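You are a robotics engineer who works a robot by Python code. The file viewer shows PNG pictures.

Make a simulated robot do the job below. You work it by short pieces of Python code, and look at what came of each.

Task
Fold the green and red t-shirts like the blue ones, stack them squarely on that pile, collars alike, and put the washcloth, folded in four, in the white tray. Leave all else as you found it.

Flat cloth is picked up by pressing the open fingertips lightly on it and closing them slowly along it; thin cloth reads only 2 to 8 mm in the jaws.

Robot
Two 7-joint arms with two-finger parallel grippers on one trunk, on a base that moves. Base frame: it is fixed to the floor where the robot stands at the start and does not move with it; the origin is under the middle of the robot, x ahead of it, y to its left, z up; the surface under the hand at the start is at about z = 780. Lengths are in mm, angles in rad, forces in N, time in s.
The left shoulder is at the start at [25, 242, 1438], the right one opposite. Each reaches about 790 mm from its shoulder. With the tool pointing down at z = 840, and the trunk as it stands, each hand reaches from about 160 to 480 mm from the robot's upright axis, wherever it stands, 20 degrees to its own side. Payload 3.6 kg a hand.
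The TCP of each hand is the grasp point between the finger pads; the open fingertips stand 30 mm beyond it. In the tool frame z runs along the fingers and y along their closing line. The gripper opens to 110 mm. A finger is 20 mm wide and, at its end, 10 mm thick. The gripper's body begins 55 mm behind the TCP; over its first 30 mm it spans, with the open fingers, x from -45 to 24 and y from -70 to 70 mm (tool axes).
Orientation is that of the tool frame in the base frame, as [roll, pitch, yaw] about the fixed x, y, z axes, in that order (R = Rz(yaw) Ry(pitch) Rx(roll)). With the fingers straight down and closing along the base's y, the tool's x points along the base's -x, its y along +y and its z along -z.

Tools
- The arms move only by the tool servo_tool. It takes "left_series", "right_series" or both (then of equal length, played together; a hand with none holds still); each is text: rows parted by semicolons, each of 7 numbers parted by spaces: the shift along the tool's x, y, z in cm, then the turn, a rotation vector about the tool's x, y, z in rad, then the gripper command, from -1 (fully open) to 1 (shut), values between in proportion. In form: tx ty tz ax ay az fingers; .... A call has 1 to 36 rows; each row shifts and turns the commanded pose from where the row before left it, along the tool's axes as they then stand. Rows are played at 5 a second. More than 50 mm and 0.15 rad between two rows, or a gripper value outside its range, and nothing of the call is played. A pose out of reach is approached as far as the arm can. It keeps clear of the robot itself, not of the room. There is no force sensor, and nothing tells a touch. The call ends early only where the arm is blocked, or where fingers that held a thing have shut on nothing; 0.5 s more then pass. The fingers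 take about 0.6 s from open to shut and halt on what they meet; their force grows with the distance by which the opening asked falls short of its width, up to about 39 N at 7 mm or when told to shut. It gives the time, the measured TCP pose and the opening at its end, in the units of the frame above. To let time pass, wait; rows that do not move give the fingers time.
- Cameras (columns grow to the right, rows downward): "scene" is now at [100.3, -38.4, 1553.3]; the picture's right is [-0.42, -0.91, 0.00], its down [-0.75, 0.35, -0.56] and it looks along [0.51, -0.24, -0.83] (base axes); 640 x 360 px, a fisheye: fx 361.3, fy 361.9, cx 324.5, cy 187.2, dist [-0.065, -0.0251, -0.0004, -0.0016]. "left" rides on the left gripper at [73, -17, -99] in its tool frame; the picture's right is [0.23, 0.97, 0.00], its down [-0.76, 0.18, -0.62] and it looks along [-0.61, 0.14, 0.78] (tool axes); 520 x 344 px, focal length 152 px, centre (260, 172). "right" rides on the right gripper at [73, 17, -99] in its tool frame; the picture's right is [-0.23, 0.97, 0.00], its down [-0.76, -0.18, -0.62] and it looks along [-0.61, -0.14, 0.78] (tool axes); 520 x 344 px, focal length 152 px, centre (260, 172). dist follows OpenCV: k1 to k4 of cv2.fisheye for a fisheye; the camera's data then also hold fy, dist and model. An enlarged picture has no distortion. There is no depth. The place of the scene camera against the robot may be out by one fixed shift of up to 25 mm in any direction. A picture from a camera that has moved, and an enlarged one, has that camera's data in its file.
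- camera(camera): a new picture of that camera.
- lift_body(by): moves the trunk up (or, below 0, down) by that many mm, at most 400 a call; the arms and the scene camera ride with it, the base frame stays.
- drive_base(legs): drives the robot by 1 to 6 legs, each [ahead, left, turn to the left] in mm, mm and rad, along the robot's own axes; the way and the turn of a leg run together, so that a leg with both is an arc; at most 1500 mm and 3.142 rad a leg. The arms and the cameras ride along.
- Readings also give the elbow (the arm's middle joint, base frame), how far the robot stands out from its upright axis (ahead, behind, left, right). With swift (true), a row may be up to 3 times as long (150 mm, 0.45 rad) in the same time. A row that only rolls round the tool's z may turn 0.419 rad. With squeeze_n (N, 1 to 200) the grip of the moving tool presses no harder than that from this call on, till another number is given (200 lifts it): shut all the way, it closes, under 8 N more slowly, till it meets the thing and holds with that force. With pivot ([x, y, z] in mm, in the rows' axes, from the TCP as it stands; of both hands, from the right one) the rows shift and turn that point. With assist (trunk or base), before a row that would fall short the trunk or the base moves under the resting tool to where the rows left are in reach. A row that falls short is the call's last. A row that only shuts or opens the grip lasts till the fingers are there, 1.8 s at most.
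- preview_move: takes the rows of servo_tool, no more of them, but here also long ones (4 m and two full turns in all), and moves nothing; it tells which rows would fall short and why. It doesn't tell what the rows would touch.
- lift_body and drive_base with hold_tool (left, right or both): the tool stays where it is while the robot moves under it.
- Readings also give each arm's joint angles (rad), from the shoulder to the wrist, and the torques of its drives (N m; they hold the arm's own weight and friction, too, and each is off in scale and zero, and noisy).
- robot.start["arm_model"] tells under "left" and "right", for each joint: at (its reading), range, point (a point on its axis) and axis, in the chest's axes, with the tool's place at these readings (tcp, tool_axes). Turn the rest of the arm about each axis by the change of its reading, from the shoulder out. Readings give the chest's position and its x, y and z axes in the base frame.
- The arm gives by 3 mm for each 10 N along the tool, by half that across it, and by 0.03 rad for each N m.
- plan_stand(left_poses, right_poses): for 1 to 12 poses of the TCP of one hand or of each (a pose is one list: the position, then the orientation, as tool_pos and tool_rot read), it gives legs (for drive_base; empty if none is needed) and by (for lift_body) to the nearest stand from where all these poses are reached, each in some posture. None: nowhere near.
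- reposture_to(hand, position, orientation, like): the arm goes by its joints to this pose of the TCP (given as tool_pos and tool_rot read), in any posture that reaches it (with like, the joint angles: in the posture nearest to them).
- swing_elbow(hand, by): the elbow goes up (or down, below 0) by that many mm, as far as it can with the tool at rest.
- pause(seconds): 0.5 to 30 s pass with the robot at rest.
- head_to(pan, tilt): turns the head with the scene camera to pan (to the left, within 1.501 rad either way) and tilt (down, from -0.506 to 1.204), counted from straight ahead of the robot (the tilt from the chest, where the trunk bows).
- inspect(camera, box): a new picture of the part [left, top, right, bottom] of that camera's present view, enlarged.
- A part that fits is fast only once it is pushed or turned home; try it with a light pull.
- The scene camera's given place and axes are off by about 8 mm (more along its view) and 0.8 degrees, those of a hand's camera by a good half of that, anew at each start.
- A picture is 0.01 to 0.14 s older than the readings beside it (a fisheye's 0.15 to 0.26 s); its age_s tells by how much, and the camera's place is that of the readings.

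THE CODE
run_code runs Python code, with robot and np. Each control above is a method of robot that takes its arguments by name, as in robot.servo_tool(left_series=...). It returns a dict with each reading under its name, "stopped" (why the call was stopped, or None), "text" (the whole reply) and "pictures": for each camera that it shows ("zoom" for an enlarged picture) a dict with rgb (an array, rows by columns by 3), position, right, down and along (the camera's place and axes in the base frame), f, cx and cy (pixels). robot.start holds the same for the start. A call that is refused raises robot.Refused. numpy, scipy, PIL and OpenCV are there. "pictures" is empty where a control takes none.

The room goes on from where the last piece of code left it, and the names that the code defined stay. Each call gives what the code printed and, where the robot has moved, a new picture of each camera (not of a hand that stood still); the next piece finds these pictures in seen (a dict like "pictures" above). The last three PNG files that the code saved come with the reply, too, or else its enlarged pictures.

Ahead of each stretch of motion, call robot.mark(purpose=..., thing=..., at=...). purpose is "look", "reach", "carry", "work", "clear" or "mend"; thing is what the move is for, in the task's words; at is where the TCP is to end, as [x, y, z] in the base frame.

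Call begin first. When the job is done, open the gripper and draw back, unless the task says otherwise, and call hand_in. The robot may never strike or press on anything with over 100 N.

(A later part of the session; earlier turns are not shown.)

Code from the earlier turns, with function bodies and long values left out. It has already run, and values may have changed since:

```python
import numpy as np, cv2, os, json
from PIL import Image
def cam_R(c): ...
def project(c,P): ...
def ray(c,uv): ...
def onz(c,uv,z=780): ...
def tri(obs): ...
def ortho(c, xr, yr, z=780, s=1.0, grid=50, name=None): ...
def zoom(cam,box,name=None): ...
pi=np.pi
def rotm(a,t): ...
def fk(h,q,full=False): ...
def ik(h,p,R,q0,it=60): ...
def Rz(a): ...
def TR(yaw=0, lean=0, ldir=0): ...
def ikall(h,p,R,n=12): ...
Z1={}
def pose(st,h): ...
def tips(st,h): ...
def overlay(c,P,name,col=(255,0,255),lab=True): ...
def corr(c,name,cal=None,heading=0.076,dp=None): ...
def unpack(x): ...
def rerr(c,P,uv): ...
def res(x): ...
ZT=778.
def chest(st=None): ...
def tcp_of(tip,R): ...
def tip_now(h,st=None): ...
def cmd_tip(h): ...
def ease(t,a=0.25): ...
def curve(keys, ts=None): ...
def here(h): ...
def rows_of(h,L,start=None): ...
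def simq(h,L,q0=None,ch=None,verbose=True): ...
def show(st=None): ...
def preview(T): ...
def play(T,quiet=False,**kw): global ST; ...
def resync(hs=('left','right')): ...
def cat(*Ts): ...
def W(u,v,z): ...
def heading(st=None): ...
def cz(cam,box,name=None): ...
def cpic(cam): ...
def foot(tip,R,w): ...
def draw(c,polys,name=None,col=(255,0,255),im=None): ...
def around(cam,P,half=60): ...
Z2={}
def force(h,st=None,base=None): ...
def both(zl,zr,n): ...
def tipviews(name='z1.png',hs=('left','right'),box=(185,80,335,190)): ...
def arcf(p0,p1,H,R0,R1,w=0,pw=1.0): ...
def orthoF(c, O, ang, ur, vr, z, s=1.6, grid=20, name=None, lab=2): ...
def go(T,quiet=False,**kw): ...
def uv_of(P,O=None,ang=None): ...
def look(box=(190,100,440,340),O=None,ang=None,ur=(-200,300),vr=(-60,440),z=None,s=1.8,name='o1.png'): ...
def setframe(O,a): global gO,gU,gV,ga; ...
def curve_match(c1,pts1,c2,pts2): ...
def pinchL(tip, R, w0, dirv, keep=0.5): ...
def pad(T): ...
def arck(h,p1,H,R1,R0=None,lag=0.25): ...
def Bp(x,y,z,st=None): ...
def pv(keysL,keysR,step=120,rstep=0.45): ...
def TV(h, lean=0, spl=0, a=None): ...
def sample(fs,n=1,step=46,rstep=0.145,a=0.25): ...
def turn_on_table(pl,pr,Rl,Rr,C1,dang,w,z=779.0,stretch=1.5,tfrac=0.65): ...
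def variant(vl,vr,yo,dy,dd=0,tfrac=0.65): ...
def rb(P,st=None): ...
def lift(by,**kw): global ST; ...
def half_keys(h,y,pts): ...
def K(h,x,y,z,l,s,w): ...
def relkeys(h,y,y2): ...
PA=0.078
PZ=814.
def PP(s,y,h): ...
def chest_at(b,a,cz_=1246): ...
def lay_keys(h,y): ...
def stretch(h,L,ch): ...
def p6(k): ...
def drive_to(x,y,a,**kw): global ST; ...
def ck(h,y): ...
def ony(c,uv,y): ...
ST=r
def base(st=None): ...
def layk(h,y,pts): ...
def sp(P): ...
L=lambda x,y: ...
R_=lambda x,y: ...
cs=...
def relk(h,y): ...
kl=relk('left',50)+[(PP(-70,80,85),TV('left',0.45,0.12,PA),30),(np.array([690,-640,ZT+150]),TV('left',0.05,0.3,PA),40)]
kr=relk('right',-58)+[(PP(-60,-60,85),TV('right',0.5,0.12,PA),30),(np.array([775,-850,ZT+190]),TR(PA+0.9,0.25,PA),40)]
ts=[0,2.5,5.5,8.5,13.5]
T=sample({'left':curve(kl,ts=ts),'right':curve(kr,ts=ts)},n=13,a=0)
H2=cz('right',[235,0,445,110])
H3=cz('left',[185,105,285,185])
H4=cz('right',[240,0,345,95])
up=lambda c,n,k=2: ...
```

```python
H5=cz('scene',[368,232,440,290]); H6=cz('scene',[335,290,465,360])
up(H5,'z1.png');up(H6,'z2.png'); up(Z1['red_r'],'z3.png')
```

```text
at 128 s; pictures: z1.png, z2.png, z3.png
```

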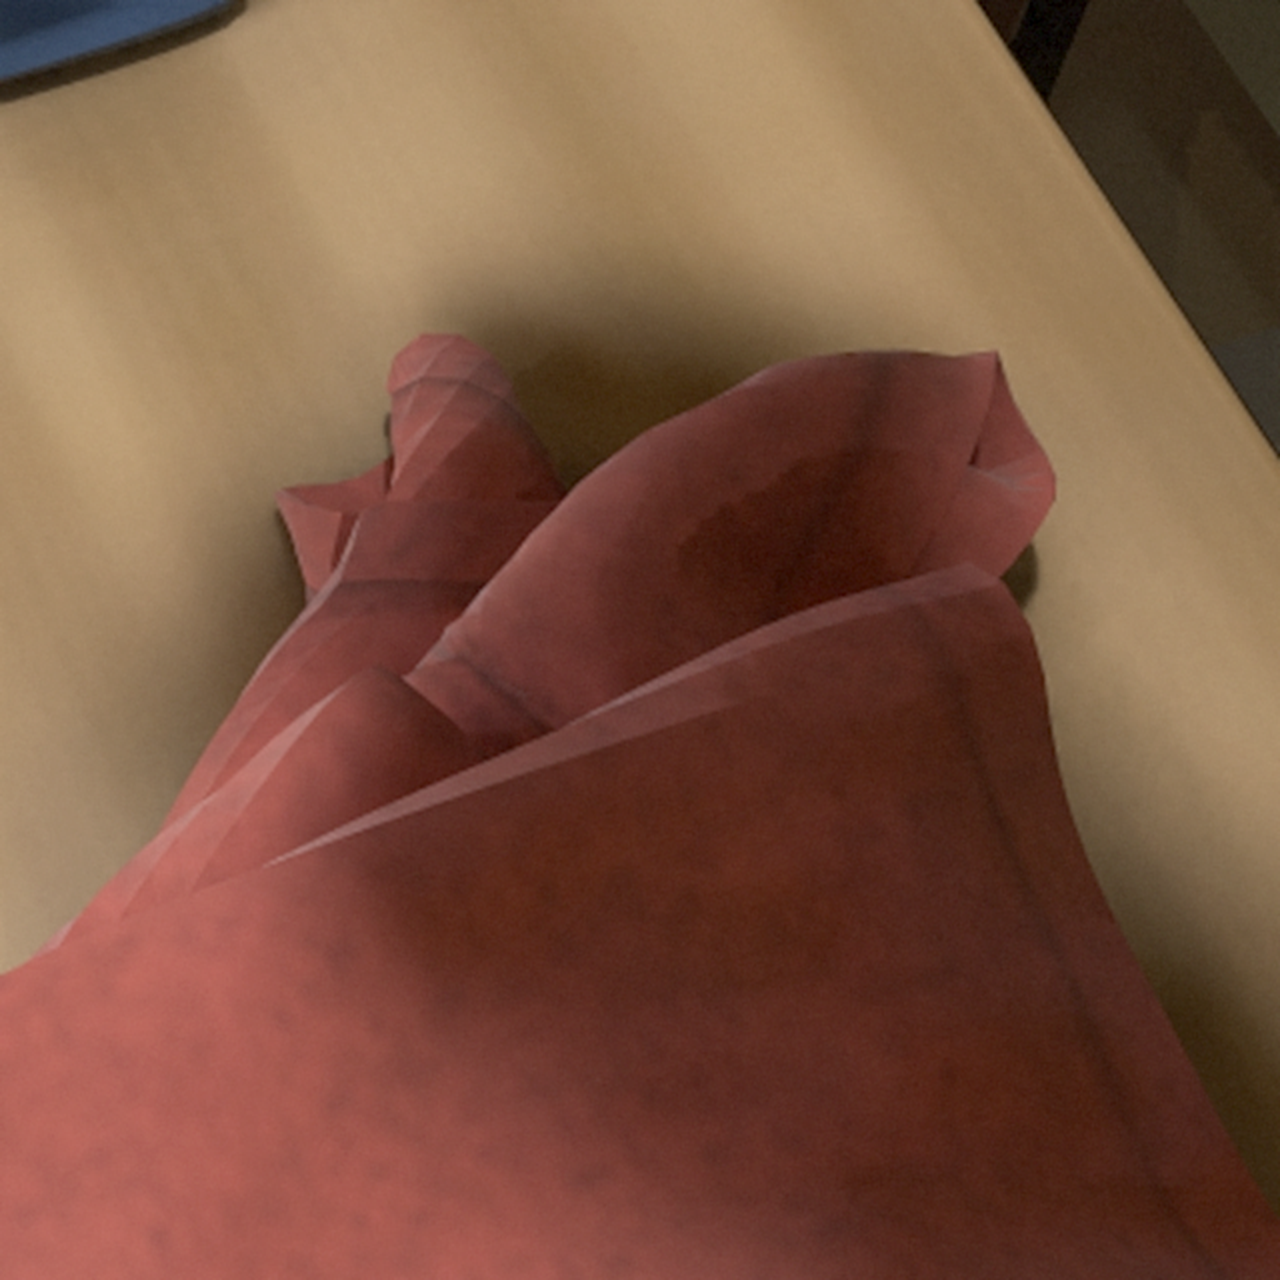

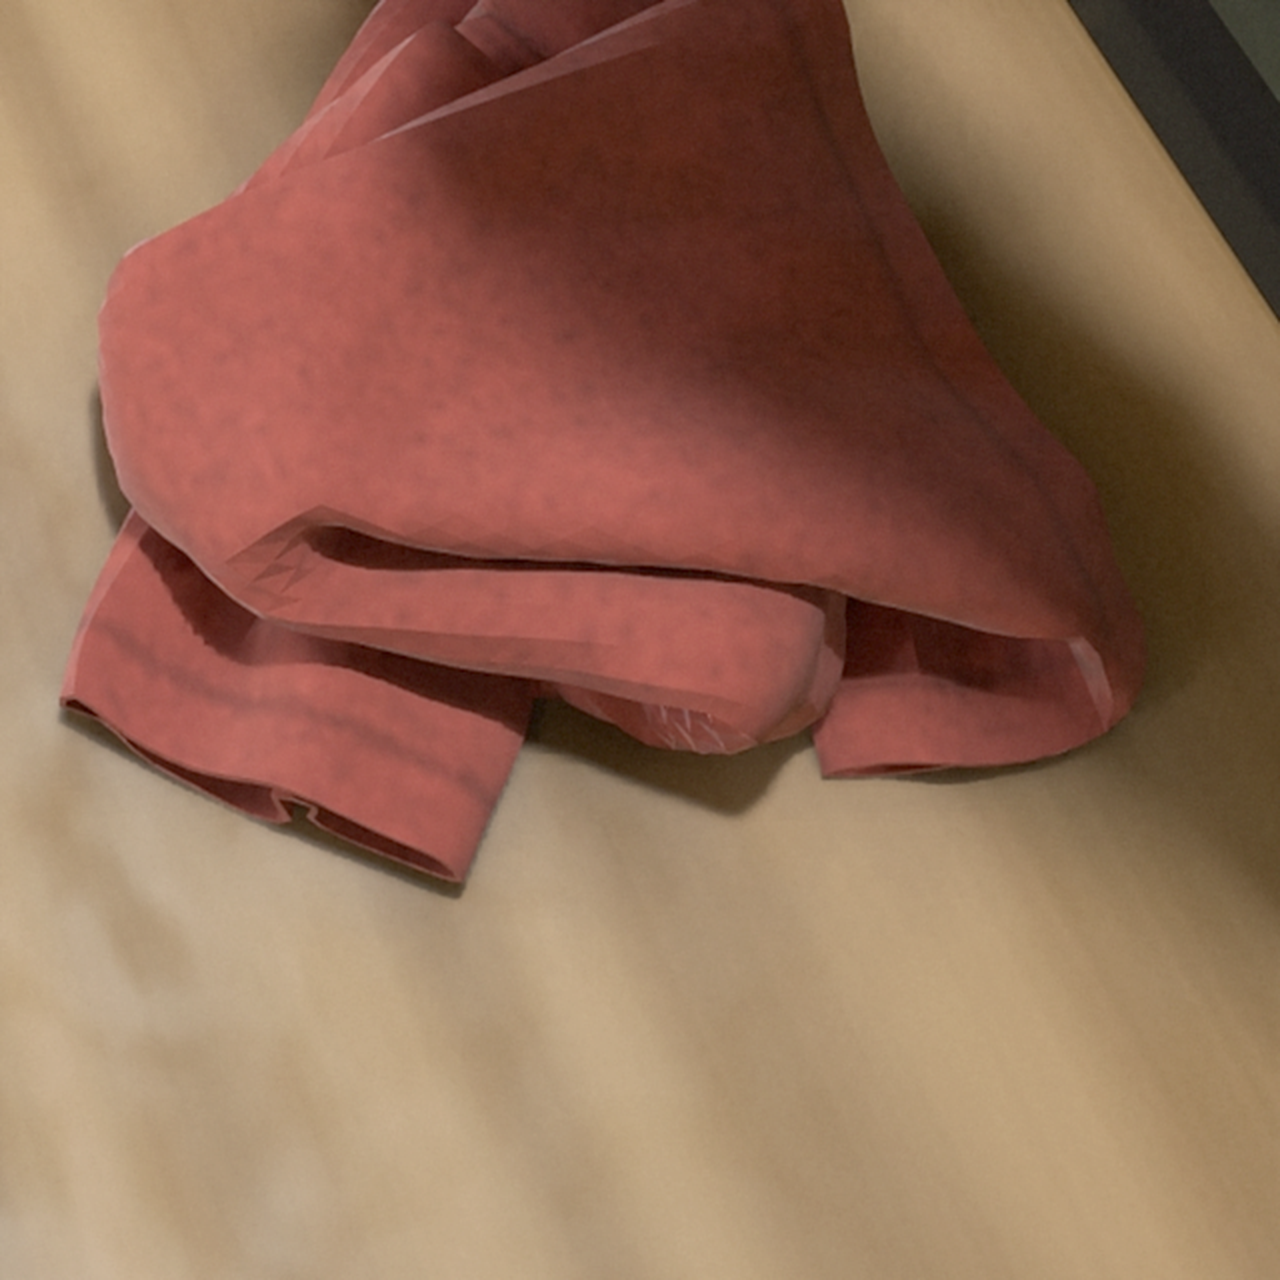

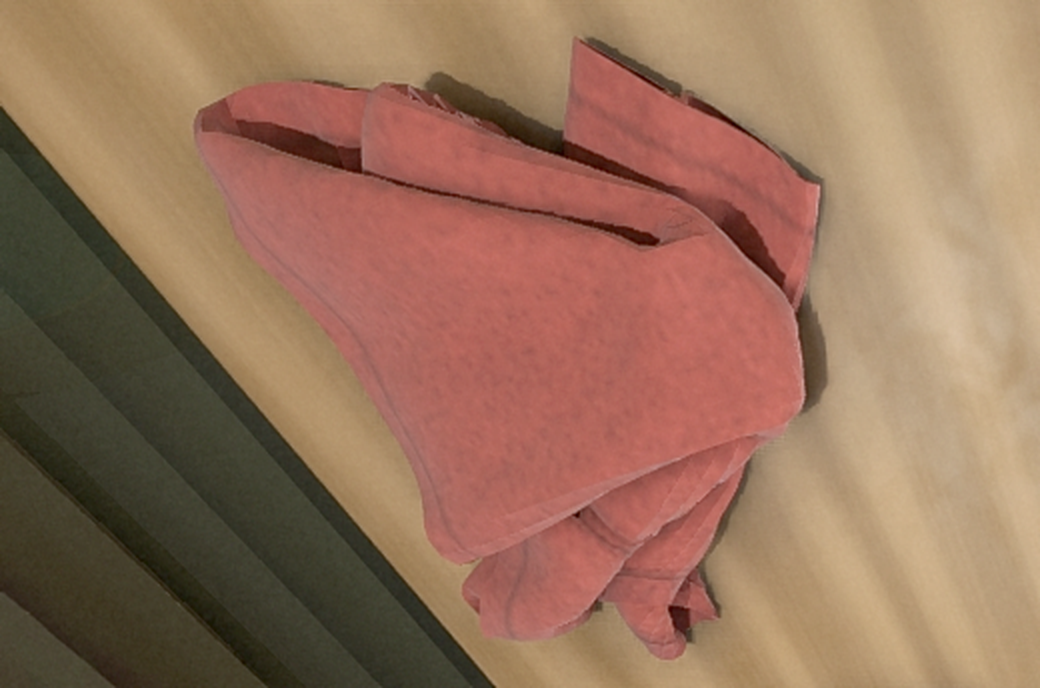

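```python
rr=corr(Z1['red_r'],'right'); h2=lambda p:np.array(p)/2
RP={}
for nm,obs in [('su',[(H6,h2((61,700))),(H3,h2((389,47))),(rr,h2((820,186)))]),('sl',[(H6,h2((461,884))),(H3,h2((173,221))),(rr,h2((575,38)))]),
  ('B',[(H6,h2((823,778))),(Z2['red'],(357,493))]),('roll',[(H6,h2((815,640))),(rr,h2((365,110)))]),('wrap',[(H6,h2((1075,640))),(rr,h2((205,130)))]),('A',[(H5,h2((990,575))),(H2,h2((195,100))),(rr,h2((460,562)))])]:
    P,e=tri(obs); RP[nm]=P; print(nm,P.round(0),np.round(e,1))
for nm,p in dict(B=(823,778),hem2=(1000,768),seam=(812,735),rollshadow=(740,812)).items(): print(nm,onz(H6,h2(p),781).round())
def ortho2(c,xr,yr,z,s,name,g=0.7,grid=20):
    c=dict(c,rgb=np.clip((c['rgb']/255.)**g*255,0,255).astype(np.uint8)); return ortho(c,xr,yr,z=z,s=s,grid=grid,name=name)
ortho2(H6,(520,720),(-960,-700),782,3.6,'o1.png'); ortho2(rr,(520,720),(-960,-700),782,3.6,'o2.png')
```

```text
su [ 631. -724.  781.] [0.4 2.5 2.1]
sl [ 584. -786.  784.] [2.  3.4 1.6]
B [ 582. -858.  776.] [1.4 1.4]
roll [ 595. -850.  812.] [5. 5.]
wrap [ 588. -901.  808.] [0.3 0.3]
A [ 722. -909.  818.] [3.  3.1 0.6]
B [ 583. -856.  781.]
hem2 [ 576. -888.  781.]
seam [ 590. -857.  781.]
rollshadow [ 581. -839.  781.]
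at 128 s; pictures: o1.png, o2.png
```

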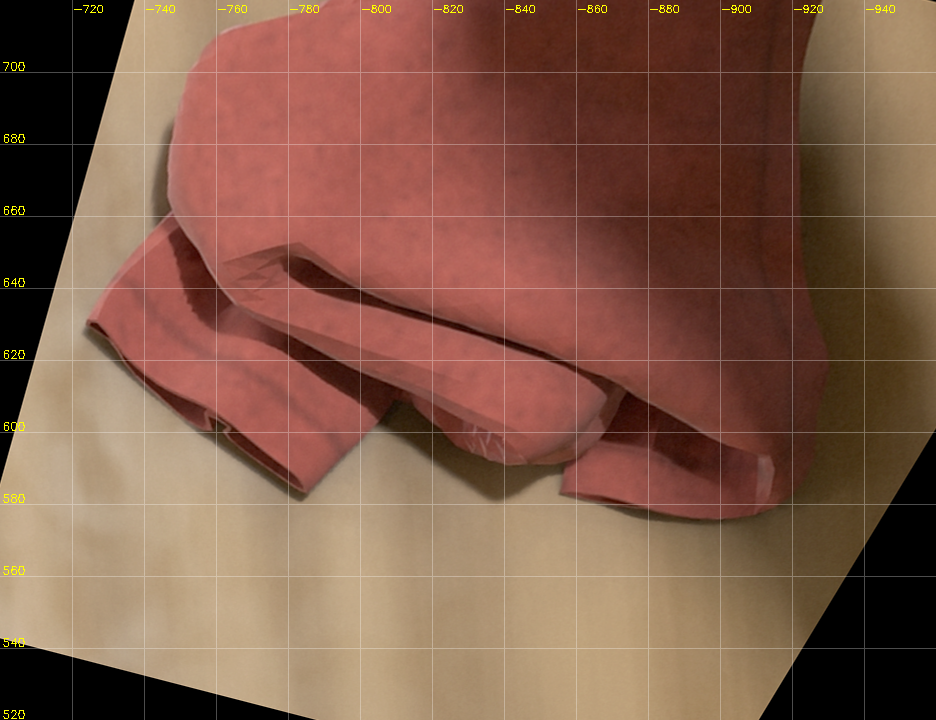

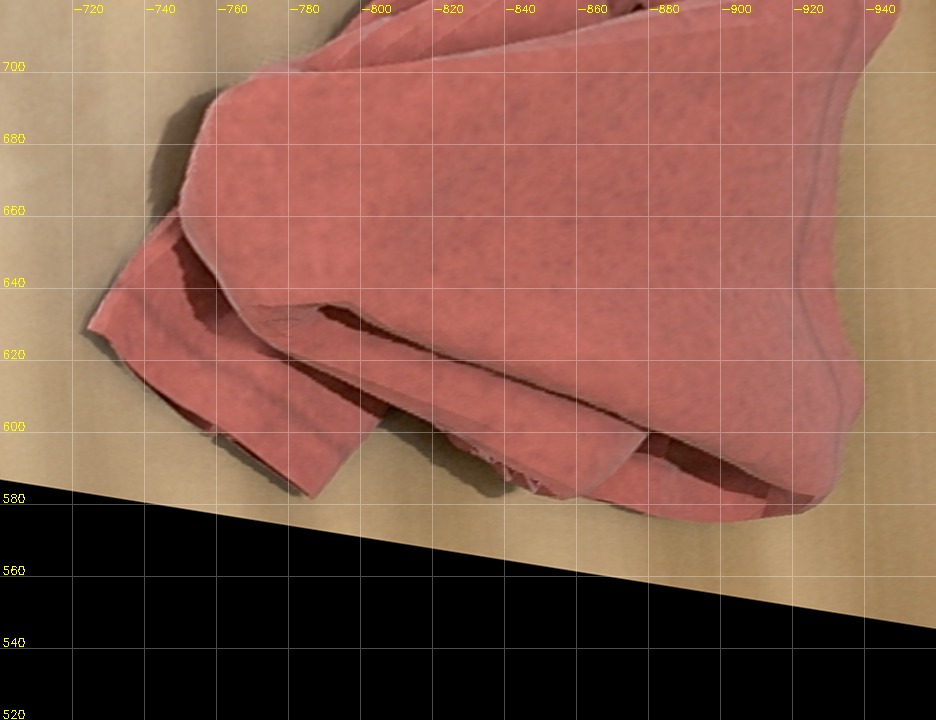

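```python
def dirv(a): return np.array([np.cos(a),np.sin(a),0.])
aS=-1.35; aB=-0.21
RS=TR(aS-pi/2); RB=TR(aB+pi/2)
pS=np.array([631,-724,0.])+9*dirv(aS); pB=np.array([584,-876,0.])
robot.mark(purpose='reach',thing='red t-shirt',at=tcp_of(pB+[0,0,ZT+50],RB).round().tolist())
drive_to(285,-573,-0.19)
fl=curve([here('left'),(np.r_[pS[:2]+[0,25],ZT+95],TR(aS-pi/2+0.3),30),(pS+[0,0,ZT+55],RS,26)])
fr=curve([here('right'),(np.array([690,-860,ZT+115]),TR(aB+pi/2-0.15,0.1,0),30),(pB+[-10,0,ZT+55],RB,24)])
T=sample({'left':fl,'right':fr},n=9,a=0.15); print(len(T['left']))
if go(T):
    print(ST['right_elbow'],ST['stands out'])
    ca=around('left',pS+[0,0,ZT],50); cb_=around('right',pB+[0,0,ZT],50)
    Image.fromarray(np.vstack([draw(ca,foot(pS+[0,0,780],RS,26),col=(0,255,255)),draw(cb_,foot(pB+[0,0,780],RB,24),col=(0,255,255))])).resize((780,1032),Image.LANCZOS).save('z1.png')
```

```text
stopped None [286.4, -572.6, -0.187] [320.9, -580.0, 1245.3] -0.19 [540.0, 320.0, 380.0, 360.0]
12
left tip [ 633.  -733.2  832.5] cmd [ 633.  -732.8  833. ] w 25.5 q [0.775, -0.145, -1.143, 1.395, 1.379, -2.257, -0.714] tq [10.55, -6.42, 3.43, 4.94, -0.07, -0.06, 0.06]
right tip [ 574.4 -876.9  833. ] cmd [ 574. -876.  833.] w 23.3 q [0.148, 0.449, -0.307, 2.129, 2.538, 2.63, 1.031] tq [5.19, 3.98, 3.09, 5.51, 0.0, 0.01, -0.04]
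[311.2, -954.1, 961.0] [460.0, 320.0, 300.0, 440.0]
at 132 s; pictures: scene, right, left, z1.png
```

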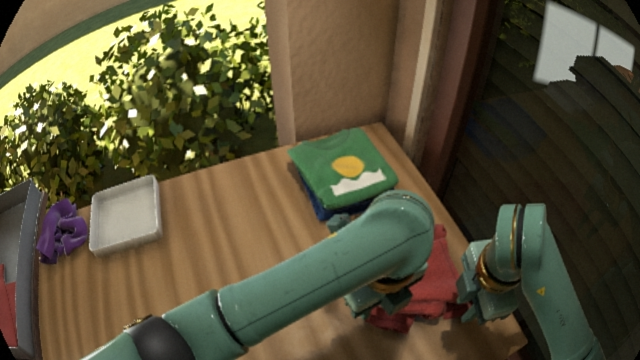

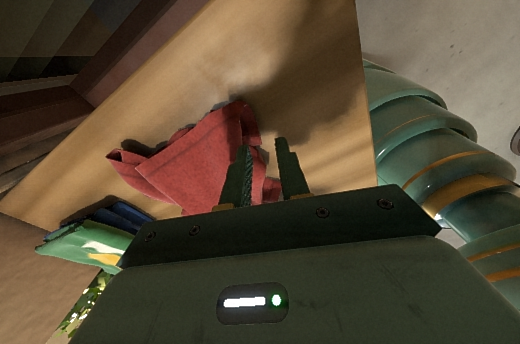

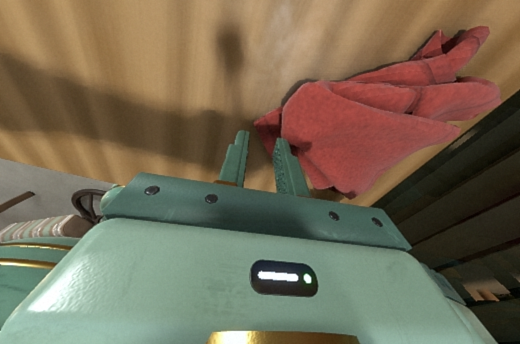

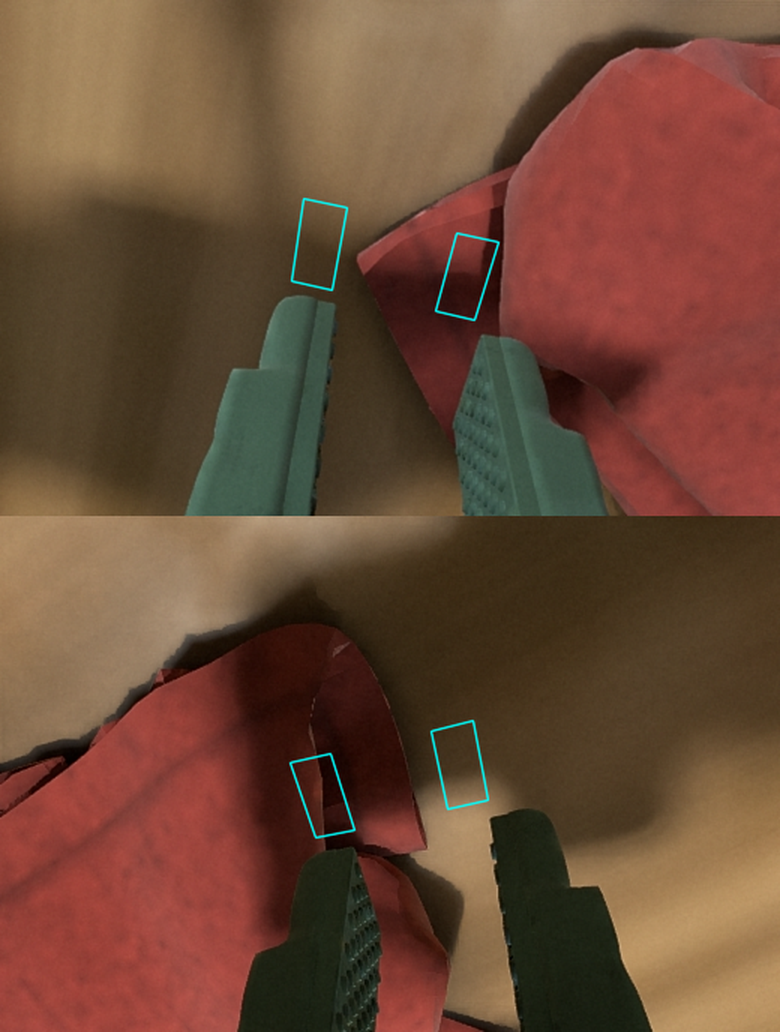

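```python
dS=dirv(aS); dB=dirv(aB); ZP=779.3
pS1=pS+dS*1+[0,0,ZP]; pB1=pB+dB*3.5+[0,-1,ZP+0.5]
fl=curve([here('left'),(pS1-dS*6+[0,0,12],RS,26),(pS1+[0,0,5],RS,26),(pS1,RS,26)],ts=[0,3,4.5,6])
fr=curve([here('right'),(pB1-dB*12+[0,0,12],RB,24),(pB1+[0,0,6],RB,24),(pB1,RB,24)],ts=[0,3,4.5,6])
T=sample({'left':fl,'right':fr},n=6,a=0.05)
T=cat(T,pad({'left':pinchL(pS1,RS,26,dS),'right':pinchL(pB1,RB,24,dB,0.35)}))
if go(T):
    tipviews('z1.png',box=(205,90,325,170)); print(ST['right_elbow'])
```

```text
left tip [ 636.1 -745.8  781. ] cmd [ 635.8 -745.5  779.3] w 2.2 q [0.756, -0.19, -1.192, 1.19, 1.185, -1.981, -0.92] tq [9.75, -6.32, 2.44, 4.2, -0.12, 0.1, 0.03]
right tip [ 594.5 -879.5  781. ] cmd [ 595.  -879.3  779.8] w 1.9 q [0.119, 0.293, -0.232, 1.93, 2.553, 2.374, 1.023] tq [4.99, 1.97, 2.17, 4.82, -0.14, -0.06, -0.09]
[312.0, -910.1, 943.9]
at 134 s; pictures: scene, right, left, z1.png
```

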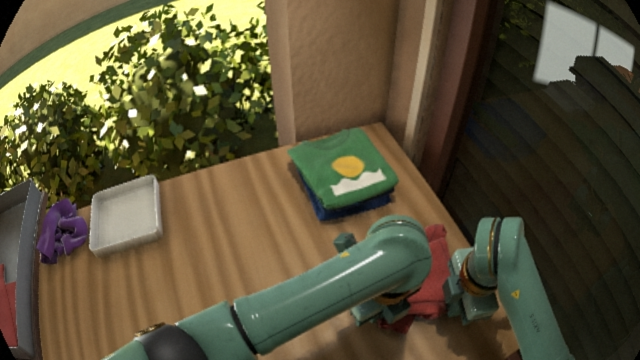

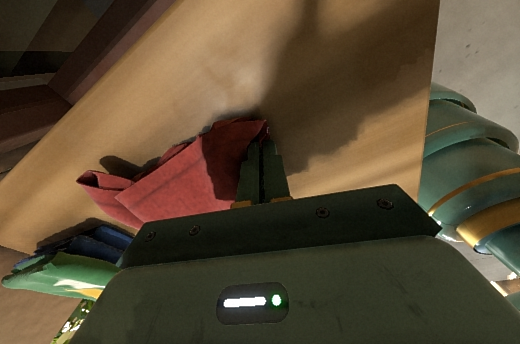

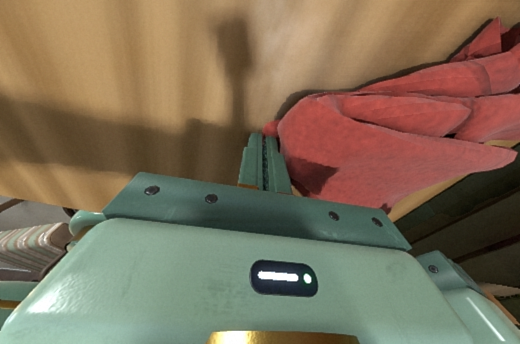

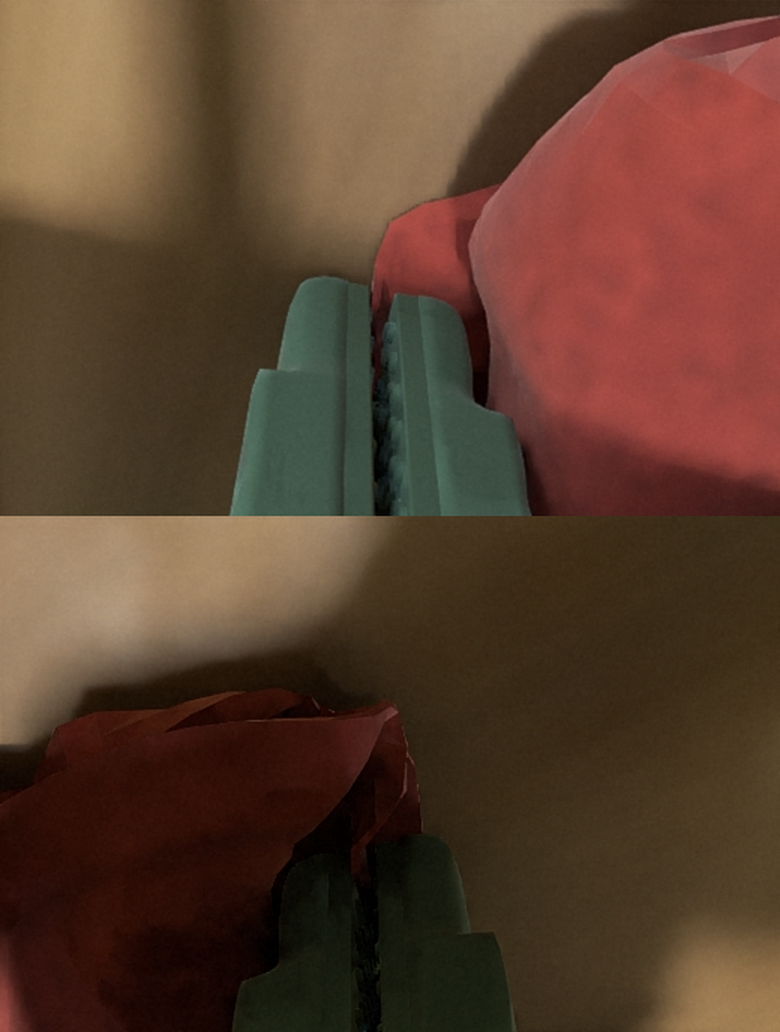

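```python
hd=heading()
robot.mark(purpose='work',thing='red t-shirt',at=tcp_of(*K('right',390,-160,440,0.5,0.5,0)[:2]).round().tolist())
print(rb(cmd_tip('left')),rb(cmd_tip('right')))
fl=curve([here('left'),(cmd_tip('left')+[-5,25,35],Rz(0.15)@RS,0),(Bp(385,10,ZT+120),TR(hd-pi/2-0.45,0.2,hd),0),K('left',390,95,170,0.5,0,0)])
fr=curve([here('right'),(cmd_tip('right')+[-10,8,22],RB,0),K('right',375,-205,70,0.25,0.2,0),K('right',390,-160,90,0.5,0.45,0)])
T=sample({'left':fl,'right':fr},n=12,a=0.15)
if go(T):
    print(ST['right_elbow']); tipviews('z1.png',box=(100,0,420,212))
```

```text
[ 377.7 -103. ] [ 362.9 -242.2]
NOT PLAYED: right hand would fall short: row 11 (row 11: the arm would meet the robot's body; short by 6.0 mm and 0.052 rad; another posture of the arm reaches the last pose; with assist the robot looks for a place from which the rows are in reach)
at 134 s; pictures: scene
```

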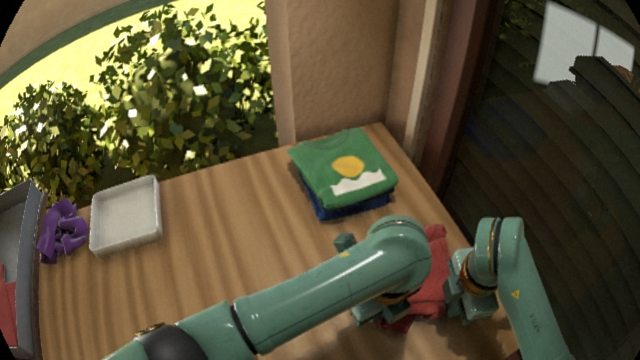

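```python
fl=curve([here('left'),(cmd_tip('left')+[-5,25,35],Rz(0.15)@RS,0),(Bp(390,10,ZT+120),TR(hd-pi/2-0.45,0.15,hd),0),K('left',410,105,170,0.35,0,0)])
fr=curve([here('right'),(cmd_tip('right')+[-10,8,22],RB,0),K('right',385,-200,70,0.2,0.15,0),K('right',410,-150,90,0.3,0.35,0)])
T=sample({'left':fl,'right':fr},n=12,a=0.15)
if go(T):
    print(ST['right_elbow']); tipviews('z1.png',box=(100,0,420,212))
```

```text
left tip [ 706.7 -548.1  948.3] cmd [ 706.8 -547.3  948. ] w 2.2 q [0.929, 0.51, -1.114, 2.21, 1.618, -2.426, 0.675] tq [10.62, 0.94, 4.88, 2.82, -0.31, -0.36, 0.1]
right tip [ 658.8 -798.3  867.9] cmd [ 658.6 -797.7  868. ] w 1.9 q [0.117, -0.056, -0.021, 2.131, 2.588, 2.318, 0.806] tq [5.23, -0.98, -0.64, 5.7, 0.22, -0.1, 0.04]
[332.0, -810.0, 933.0]
at 138 s; pictures: scene, right, left, z1.png
```

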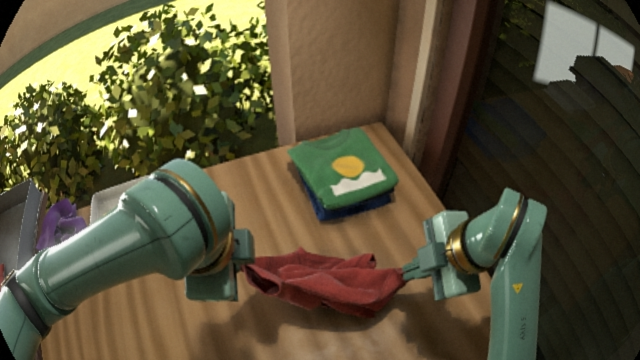

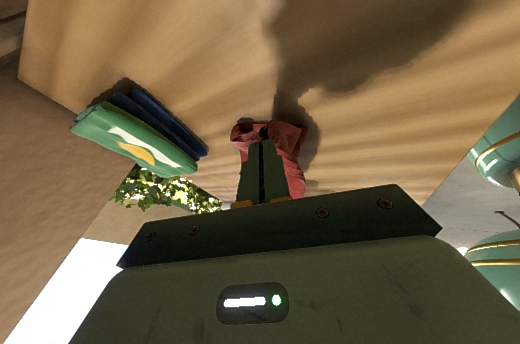

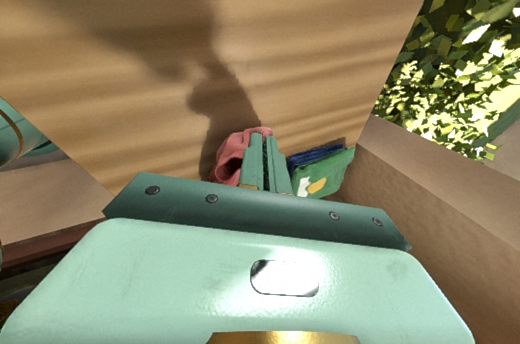

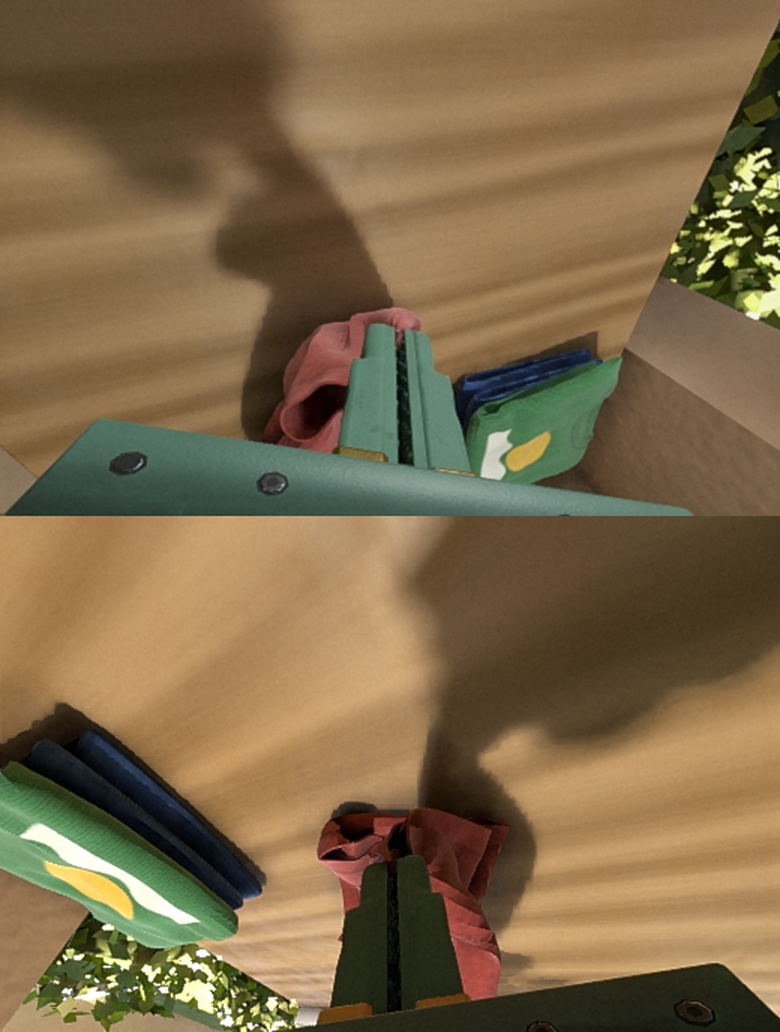

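```python
lift(355); show()
c=cz('scene',[220,150,460,360],'z1.png'); tipviews('z2.png',box=(100,30,420,242))
```

```text
chest [286.3, -573.6, 1599.9] [0.0012, -0.0002, 1.0]
left tip [ 706.3 -548.1 1302.1] cmd [ 706.3 -548.1 1302.1] w 2.2 q [1.216, 0.583, -1.492, 2.086, 1.531, -1.925, 0.524] tq [12.74, 1.82, 6.67, 2.06, -0.28, -0.35, 0.12]
right tip [ 659.1 -798.5 1222.6] cmd [ 659.1 -798.5 1222.6] w 1.9 q [0.122, -0.073, -0.002, 2.0, 2.595, 2.285, 0.803] tq [6.51, 0.38, -1.07, 5.75, 0.26, 0.06, 0.0]
at 143 s; pictures: scene, right, left, z1.png, z2.png
```

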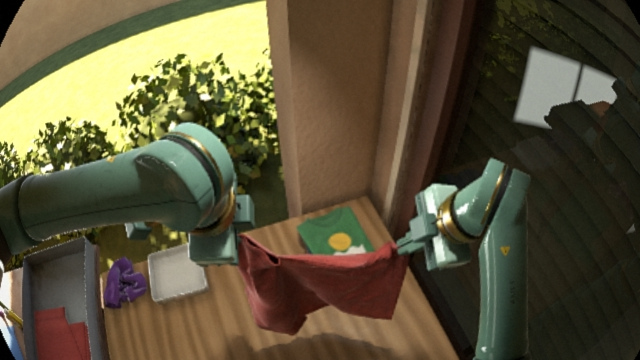

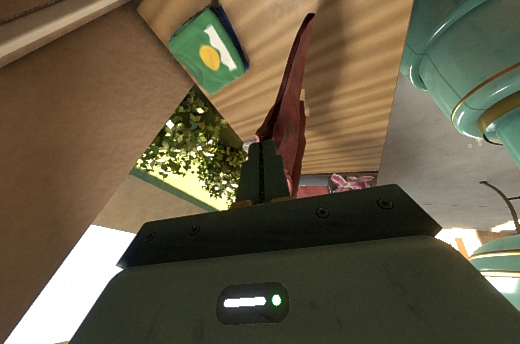

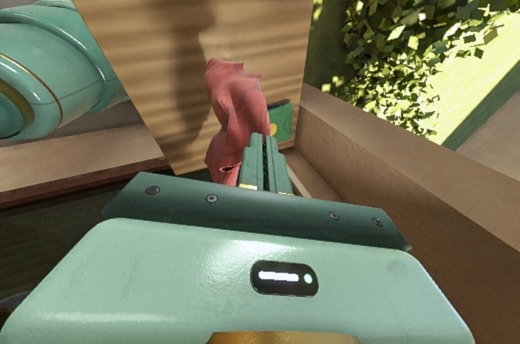

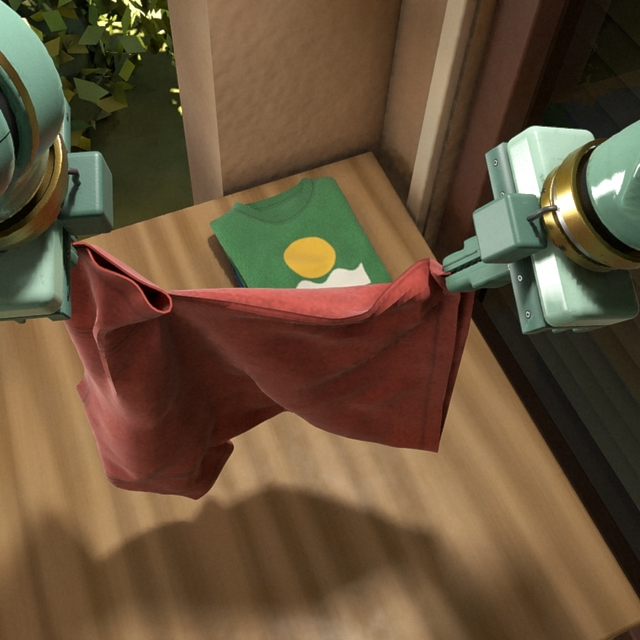

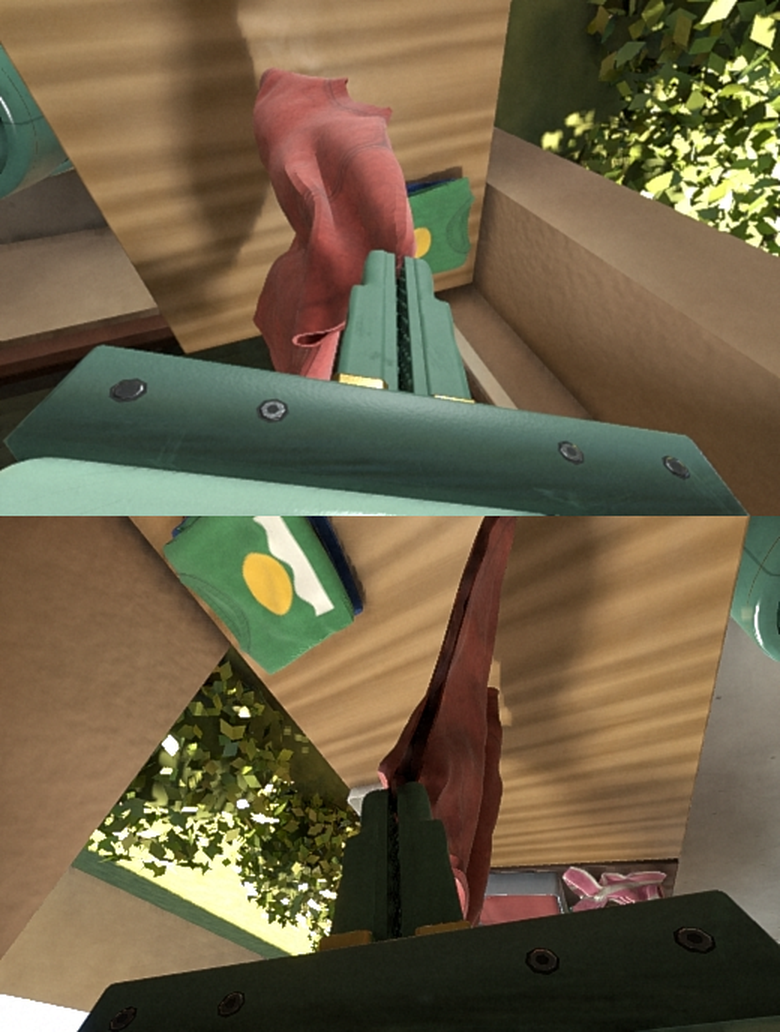

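```python
up(cz('left',[195,50,285,130]),'z1.png'); up(cz('scene',[365,225,425,285]),'z2.png',1); up(cz('scene',[232,225,332,340]),'z3.png',1)
```

```text
at 144 s; pictures: z1.png, z2.png, z3.png
```

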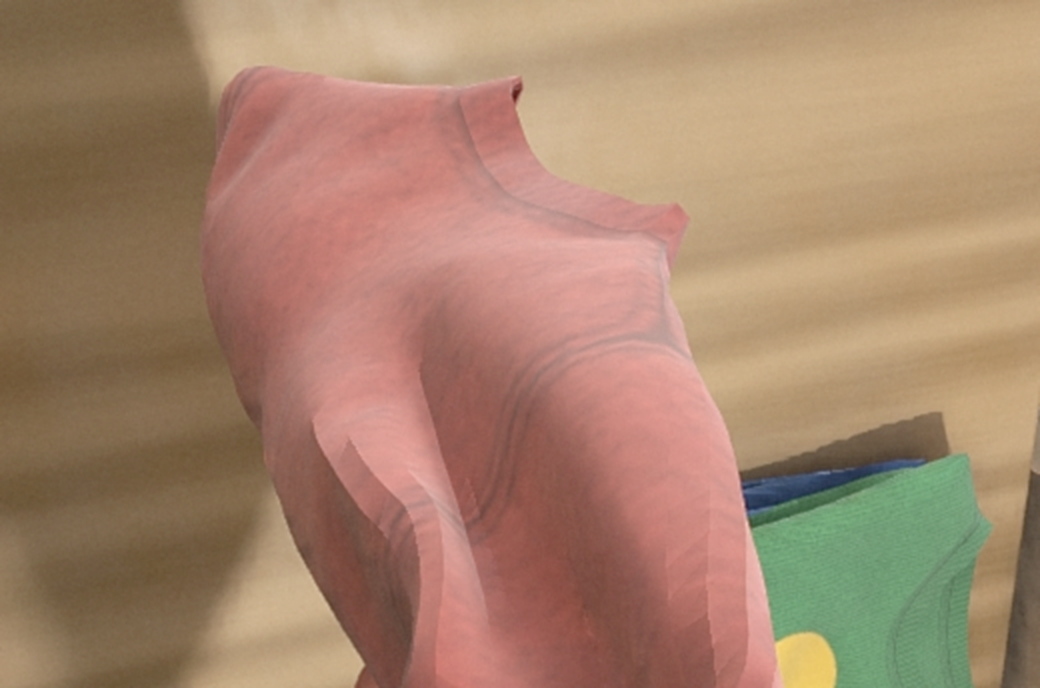

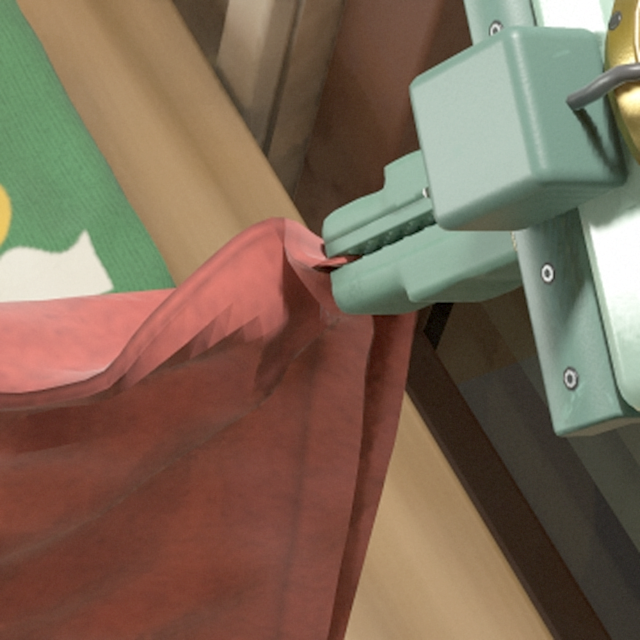

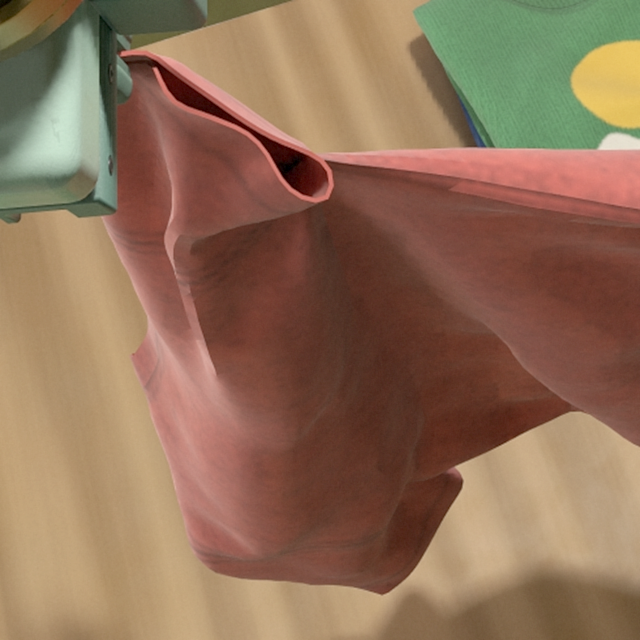

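```python
hd=heading()
RLh=Rz(0.45)@TV('left',0.3,0.1); RRh=TV('right',0.35,0.5)
robot.mark(purpose='work',thing='red t-shirt',at=[520,-640,1290])
T=sample({'left':curve([here('left'),(Bp(400,138,1298),RLh,0)]),'right':curve([here('right'),(Bp(400,-147,1280),RRh,0)])},n=5,a=0.2)
if go(T):
    drive_to(150,-520,0.076); hd=heading()
    ST=robot.head_to(pan=0,tilt=1.1)
    c=cz('scene',[200,110,440,350],'z1.png'); tipviews('z2.png',box=(100,0,420,212))
```

```text
left tip [ 699.7 -512.4 1299.1] cmd [ 699.5 -512.5 1298. ] w 2.2 q [1.218, 0.674, -1.499, 2.142, 1.576, -1.937, 0.942] tq [12.3, 1.31, 6.21, 1.47, -0.23, -0.35, 0.04]
right tip [ 645.5 -792.2 1280.8] cmd [ 645.6 -792.4 1280. ] w 1.9 q [0.143, -0.045, 0.068, 2.147, 2.656, 2.512, 0.682] tq [5.79, 0.12, -0.08, 5.08, 0.52, -0.05, -0.01]
stopped None [155.9, -518.4, 0.079] [157.3, -521.7, 1600.4] 0.079 [430.0, 320.0, 470.0, 310.0]
at 150 s; pictures: scene, right, left, z1.png, z2.png
```

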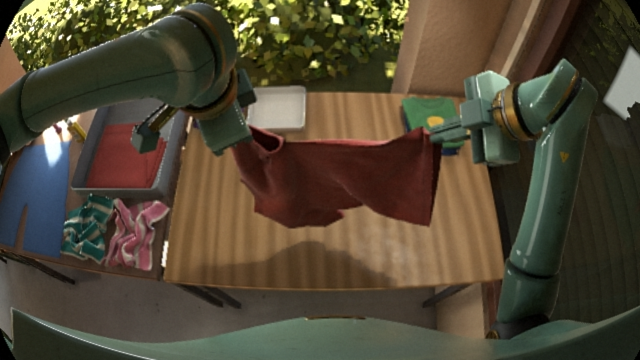

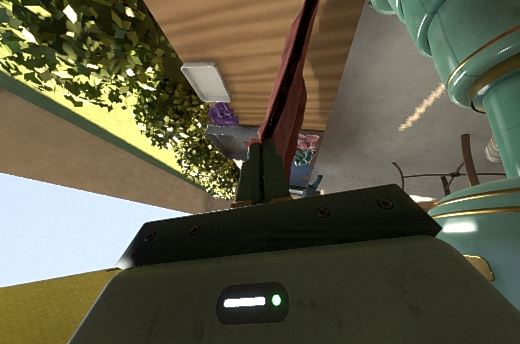

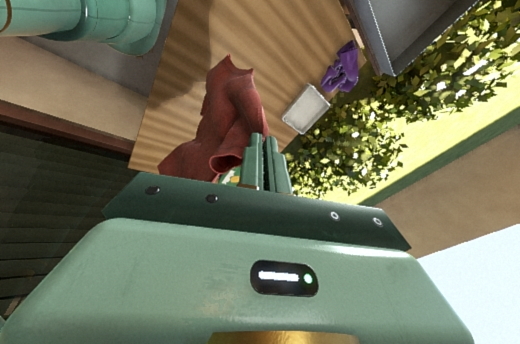

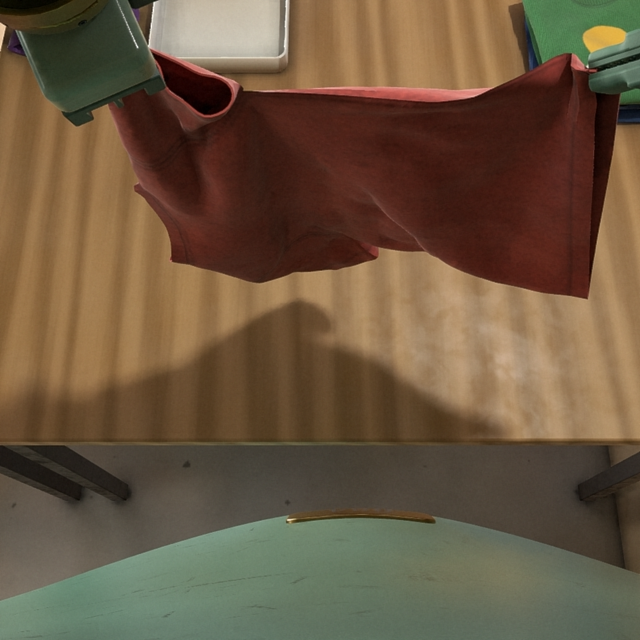

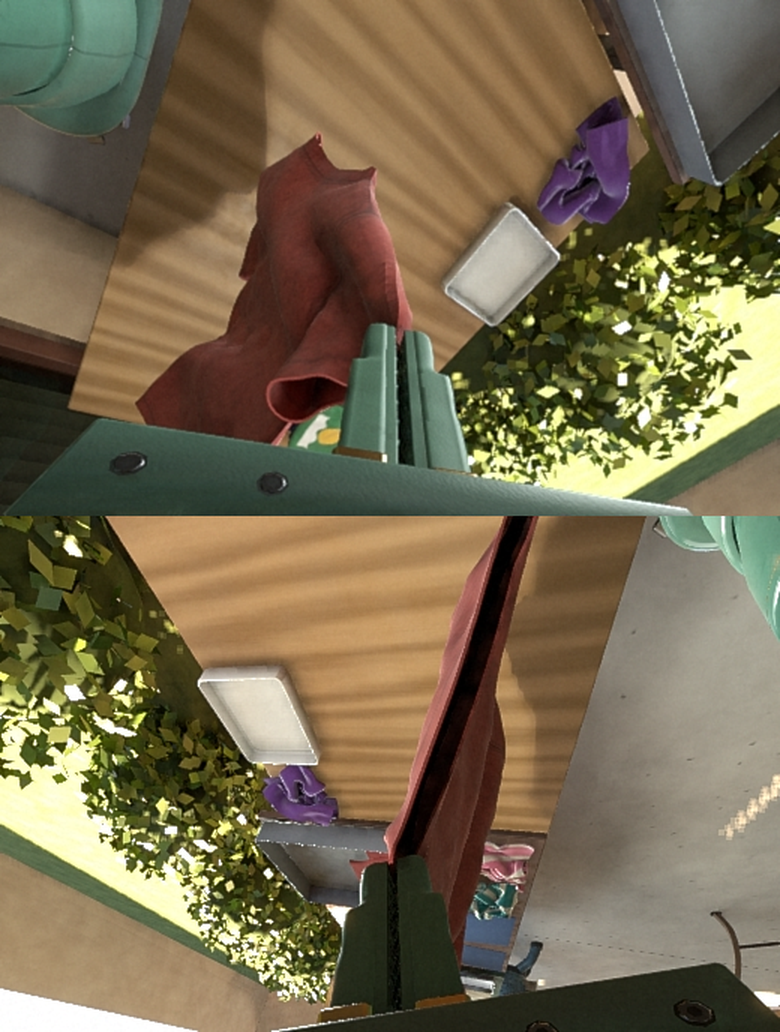

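```python
cl=cz('left',[100,0,420,212]); L=lambda x,y:(cl,(x/1.5,y/1.5))
def base(st=None):
    st=st or ST; a=heading(st); cp=np.array(st['chest position'])
    return cp[:2]-Rz(a)[:2,:2]@[np.interp(cp[2],[1150,1203,1246,1438,1600],[63,48.5,36.5,5.8,1.5]),0],a
HP={}
for nm,obs in [('hem low',[L(136,402),(c,(587,297))]),('col low',[L(319,134),(c,(171,261))]),('col up',[L(376,168),(c,(134,186))]),('sleeve low',[L(243,279),(c,(378,252))]),('sleeve tip?',[L(254,228),(c,(330,268))]),('shoulder low',[L(262,175),(c,(260,282))])]:
    P,e=tri(obs); HP[nm]=P; print(nm,rb(P),P[2].round(),np.round(e,1))
print('collar width',np.linalg.norm(HP['col low']-HP['col up']),'hem',np.linalg.norm(HP['hem low']-cmd_tip('right')))
print('edge',rb(onz(c,(100,441),ZT)),rb(onz(c,(600,441),ZT)),base())
```

```text
hem low [ 348.5 -202.2] 1020.0 [1.9 1.9]
col low [398.5 159.5] 988.0 [4.6 4.6]
col up [422.2 173.9] 1091.0 [4.2 4.2]
sleeve low [413.1 -26.6] 950.0 [4.9 4.9]
sleeve tip? [408.   21.8] 916.0 [8. 8.]
shoulder low [384.7  86.6] 948.0 [4.8 4.8]
collar width 107.02310749723416 hem 270.5173774343582
edge [273.1 265.3] [ 270.8 -269. ] (array([ 154.805, -521.618]), np.float64(0.07878133757729176))
at 151 s; pictures: 404_zoom.png
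```

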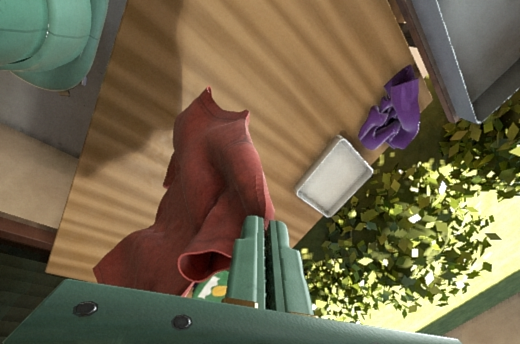

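```python
RLh=Rz(0.4)@TV('left',0.1,0.1); RRh=TV('right',0.15,0.5)
robot.mark(purpose='work',thing='red t-shirt',at=[400,-650,955])
T=sample({'left':curve([here('left'),(Bp(320,138,1290),RLh,0)]),'right':curve([here('right'),(Bp(320,-147,1272),RRh,0)])},n=5,a=0.3)
if go(T):
    drive_to(*Bp(-95,0,0)[:2],hd)
    lift(-355); show(); print(rb(cmd_tip('left')),rb(cmd_tip('right')))
    c=cz('scene',[180,150,460,360],'z1.png'); tipviews('z2.png',box=(100,0,420,212))
```

```text
left tip [ 462.2 -359.  1289.9] cmd [ 463.  -358.9 1290. ] w 2.2 q [1.178, 0.766, -1.504, 2.302, 1.689, -1.869, 0.942] tq [10.36, 2.24, 5.79, 2.31, -0.02, -0.01, 0.03]
right tip [ 485.1 -643.  1272.5] cmd [ 485.4 -643.  1272. ] w 1.9 q [0.026, 0.101, -0.016, 2.292, 2.615, 2.765, 0.749] tq [5.39, 1.08, 1.0, 5.16, 0.47, 0.11, -0.05]
stopped None [64.1, -528.6, 0.078] [68.8, -528.1, 1600.5] 0.079 [370.0, 320.0, 500.0, 320.0]
chest [101.3, -525.8, 1246.0] [0.0994, 0.0079, 0.995]
left tip [ 371.4 -365.6  936.5] cmd [ 371.4 -365.6  936.5] w 2.2 q [1.433, 0.773, -1.707, 2.428, 1.635, -1.761, 1.059] tq [9.28, 1.23, 4.98, 1.54, -0.19, -0.04, 0.01]
right tip [ 394.6 -649.3  918.4] cmd [ 394.6 -649.3  918.4] w 1.9 q [0.023, 0.086, 0.0, 2.414, 2.524, 2.855, 0.665] tq [3.81, 0.72, 0.91, 4.68, 0.32, 0.13, 0.0]
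[318.4 138.5] [ 319.2 -146.2]
at 160 s; pictures: scene, right, left, z1.png, z2.png
```

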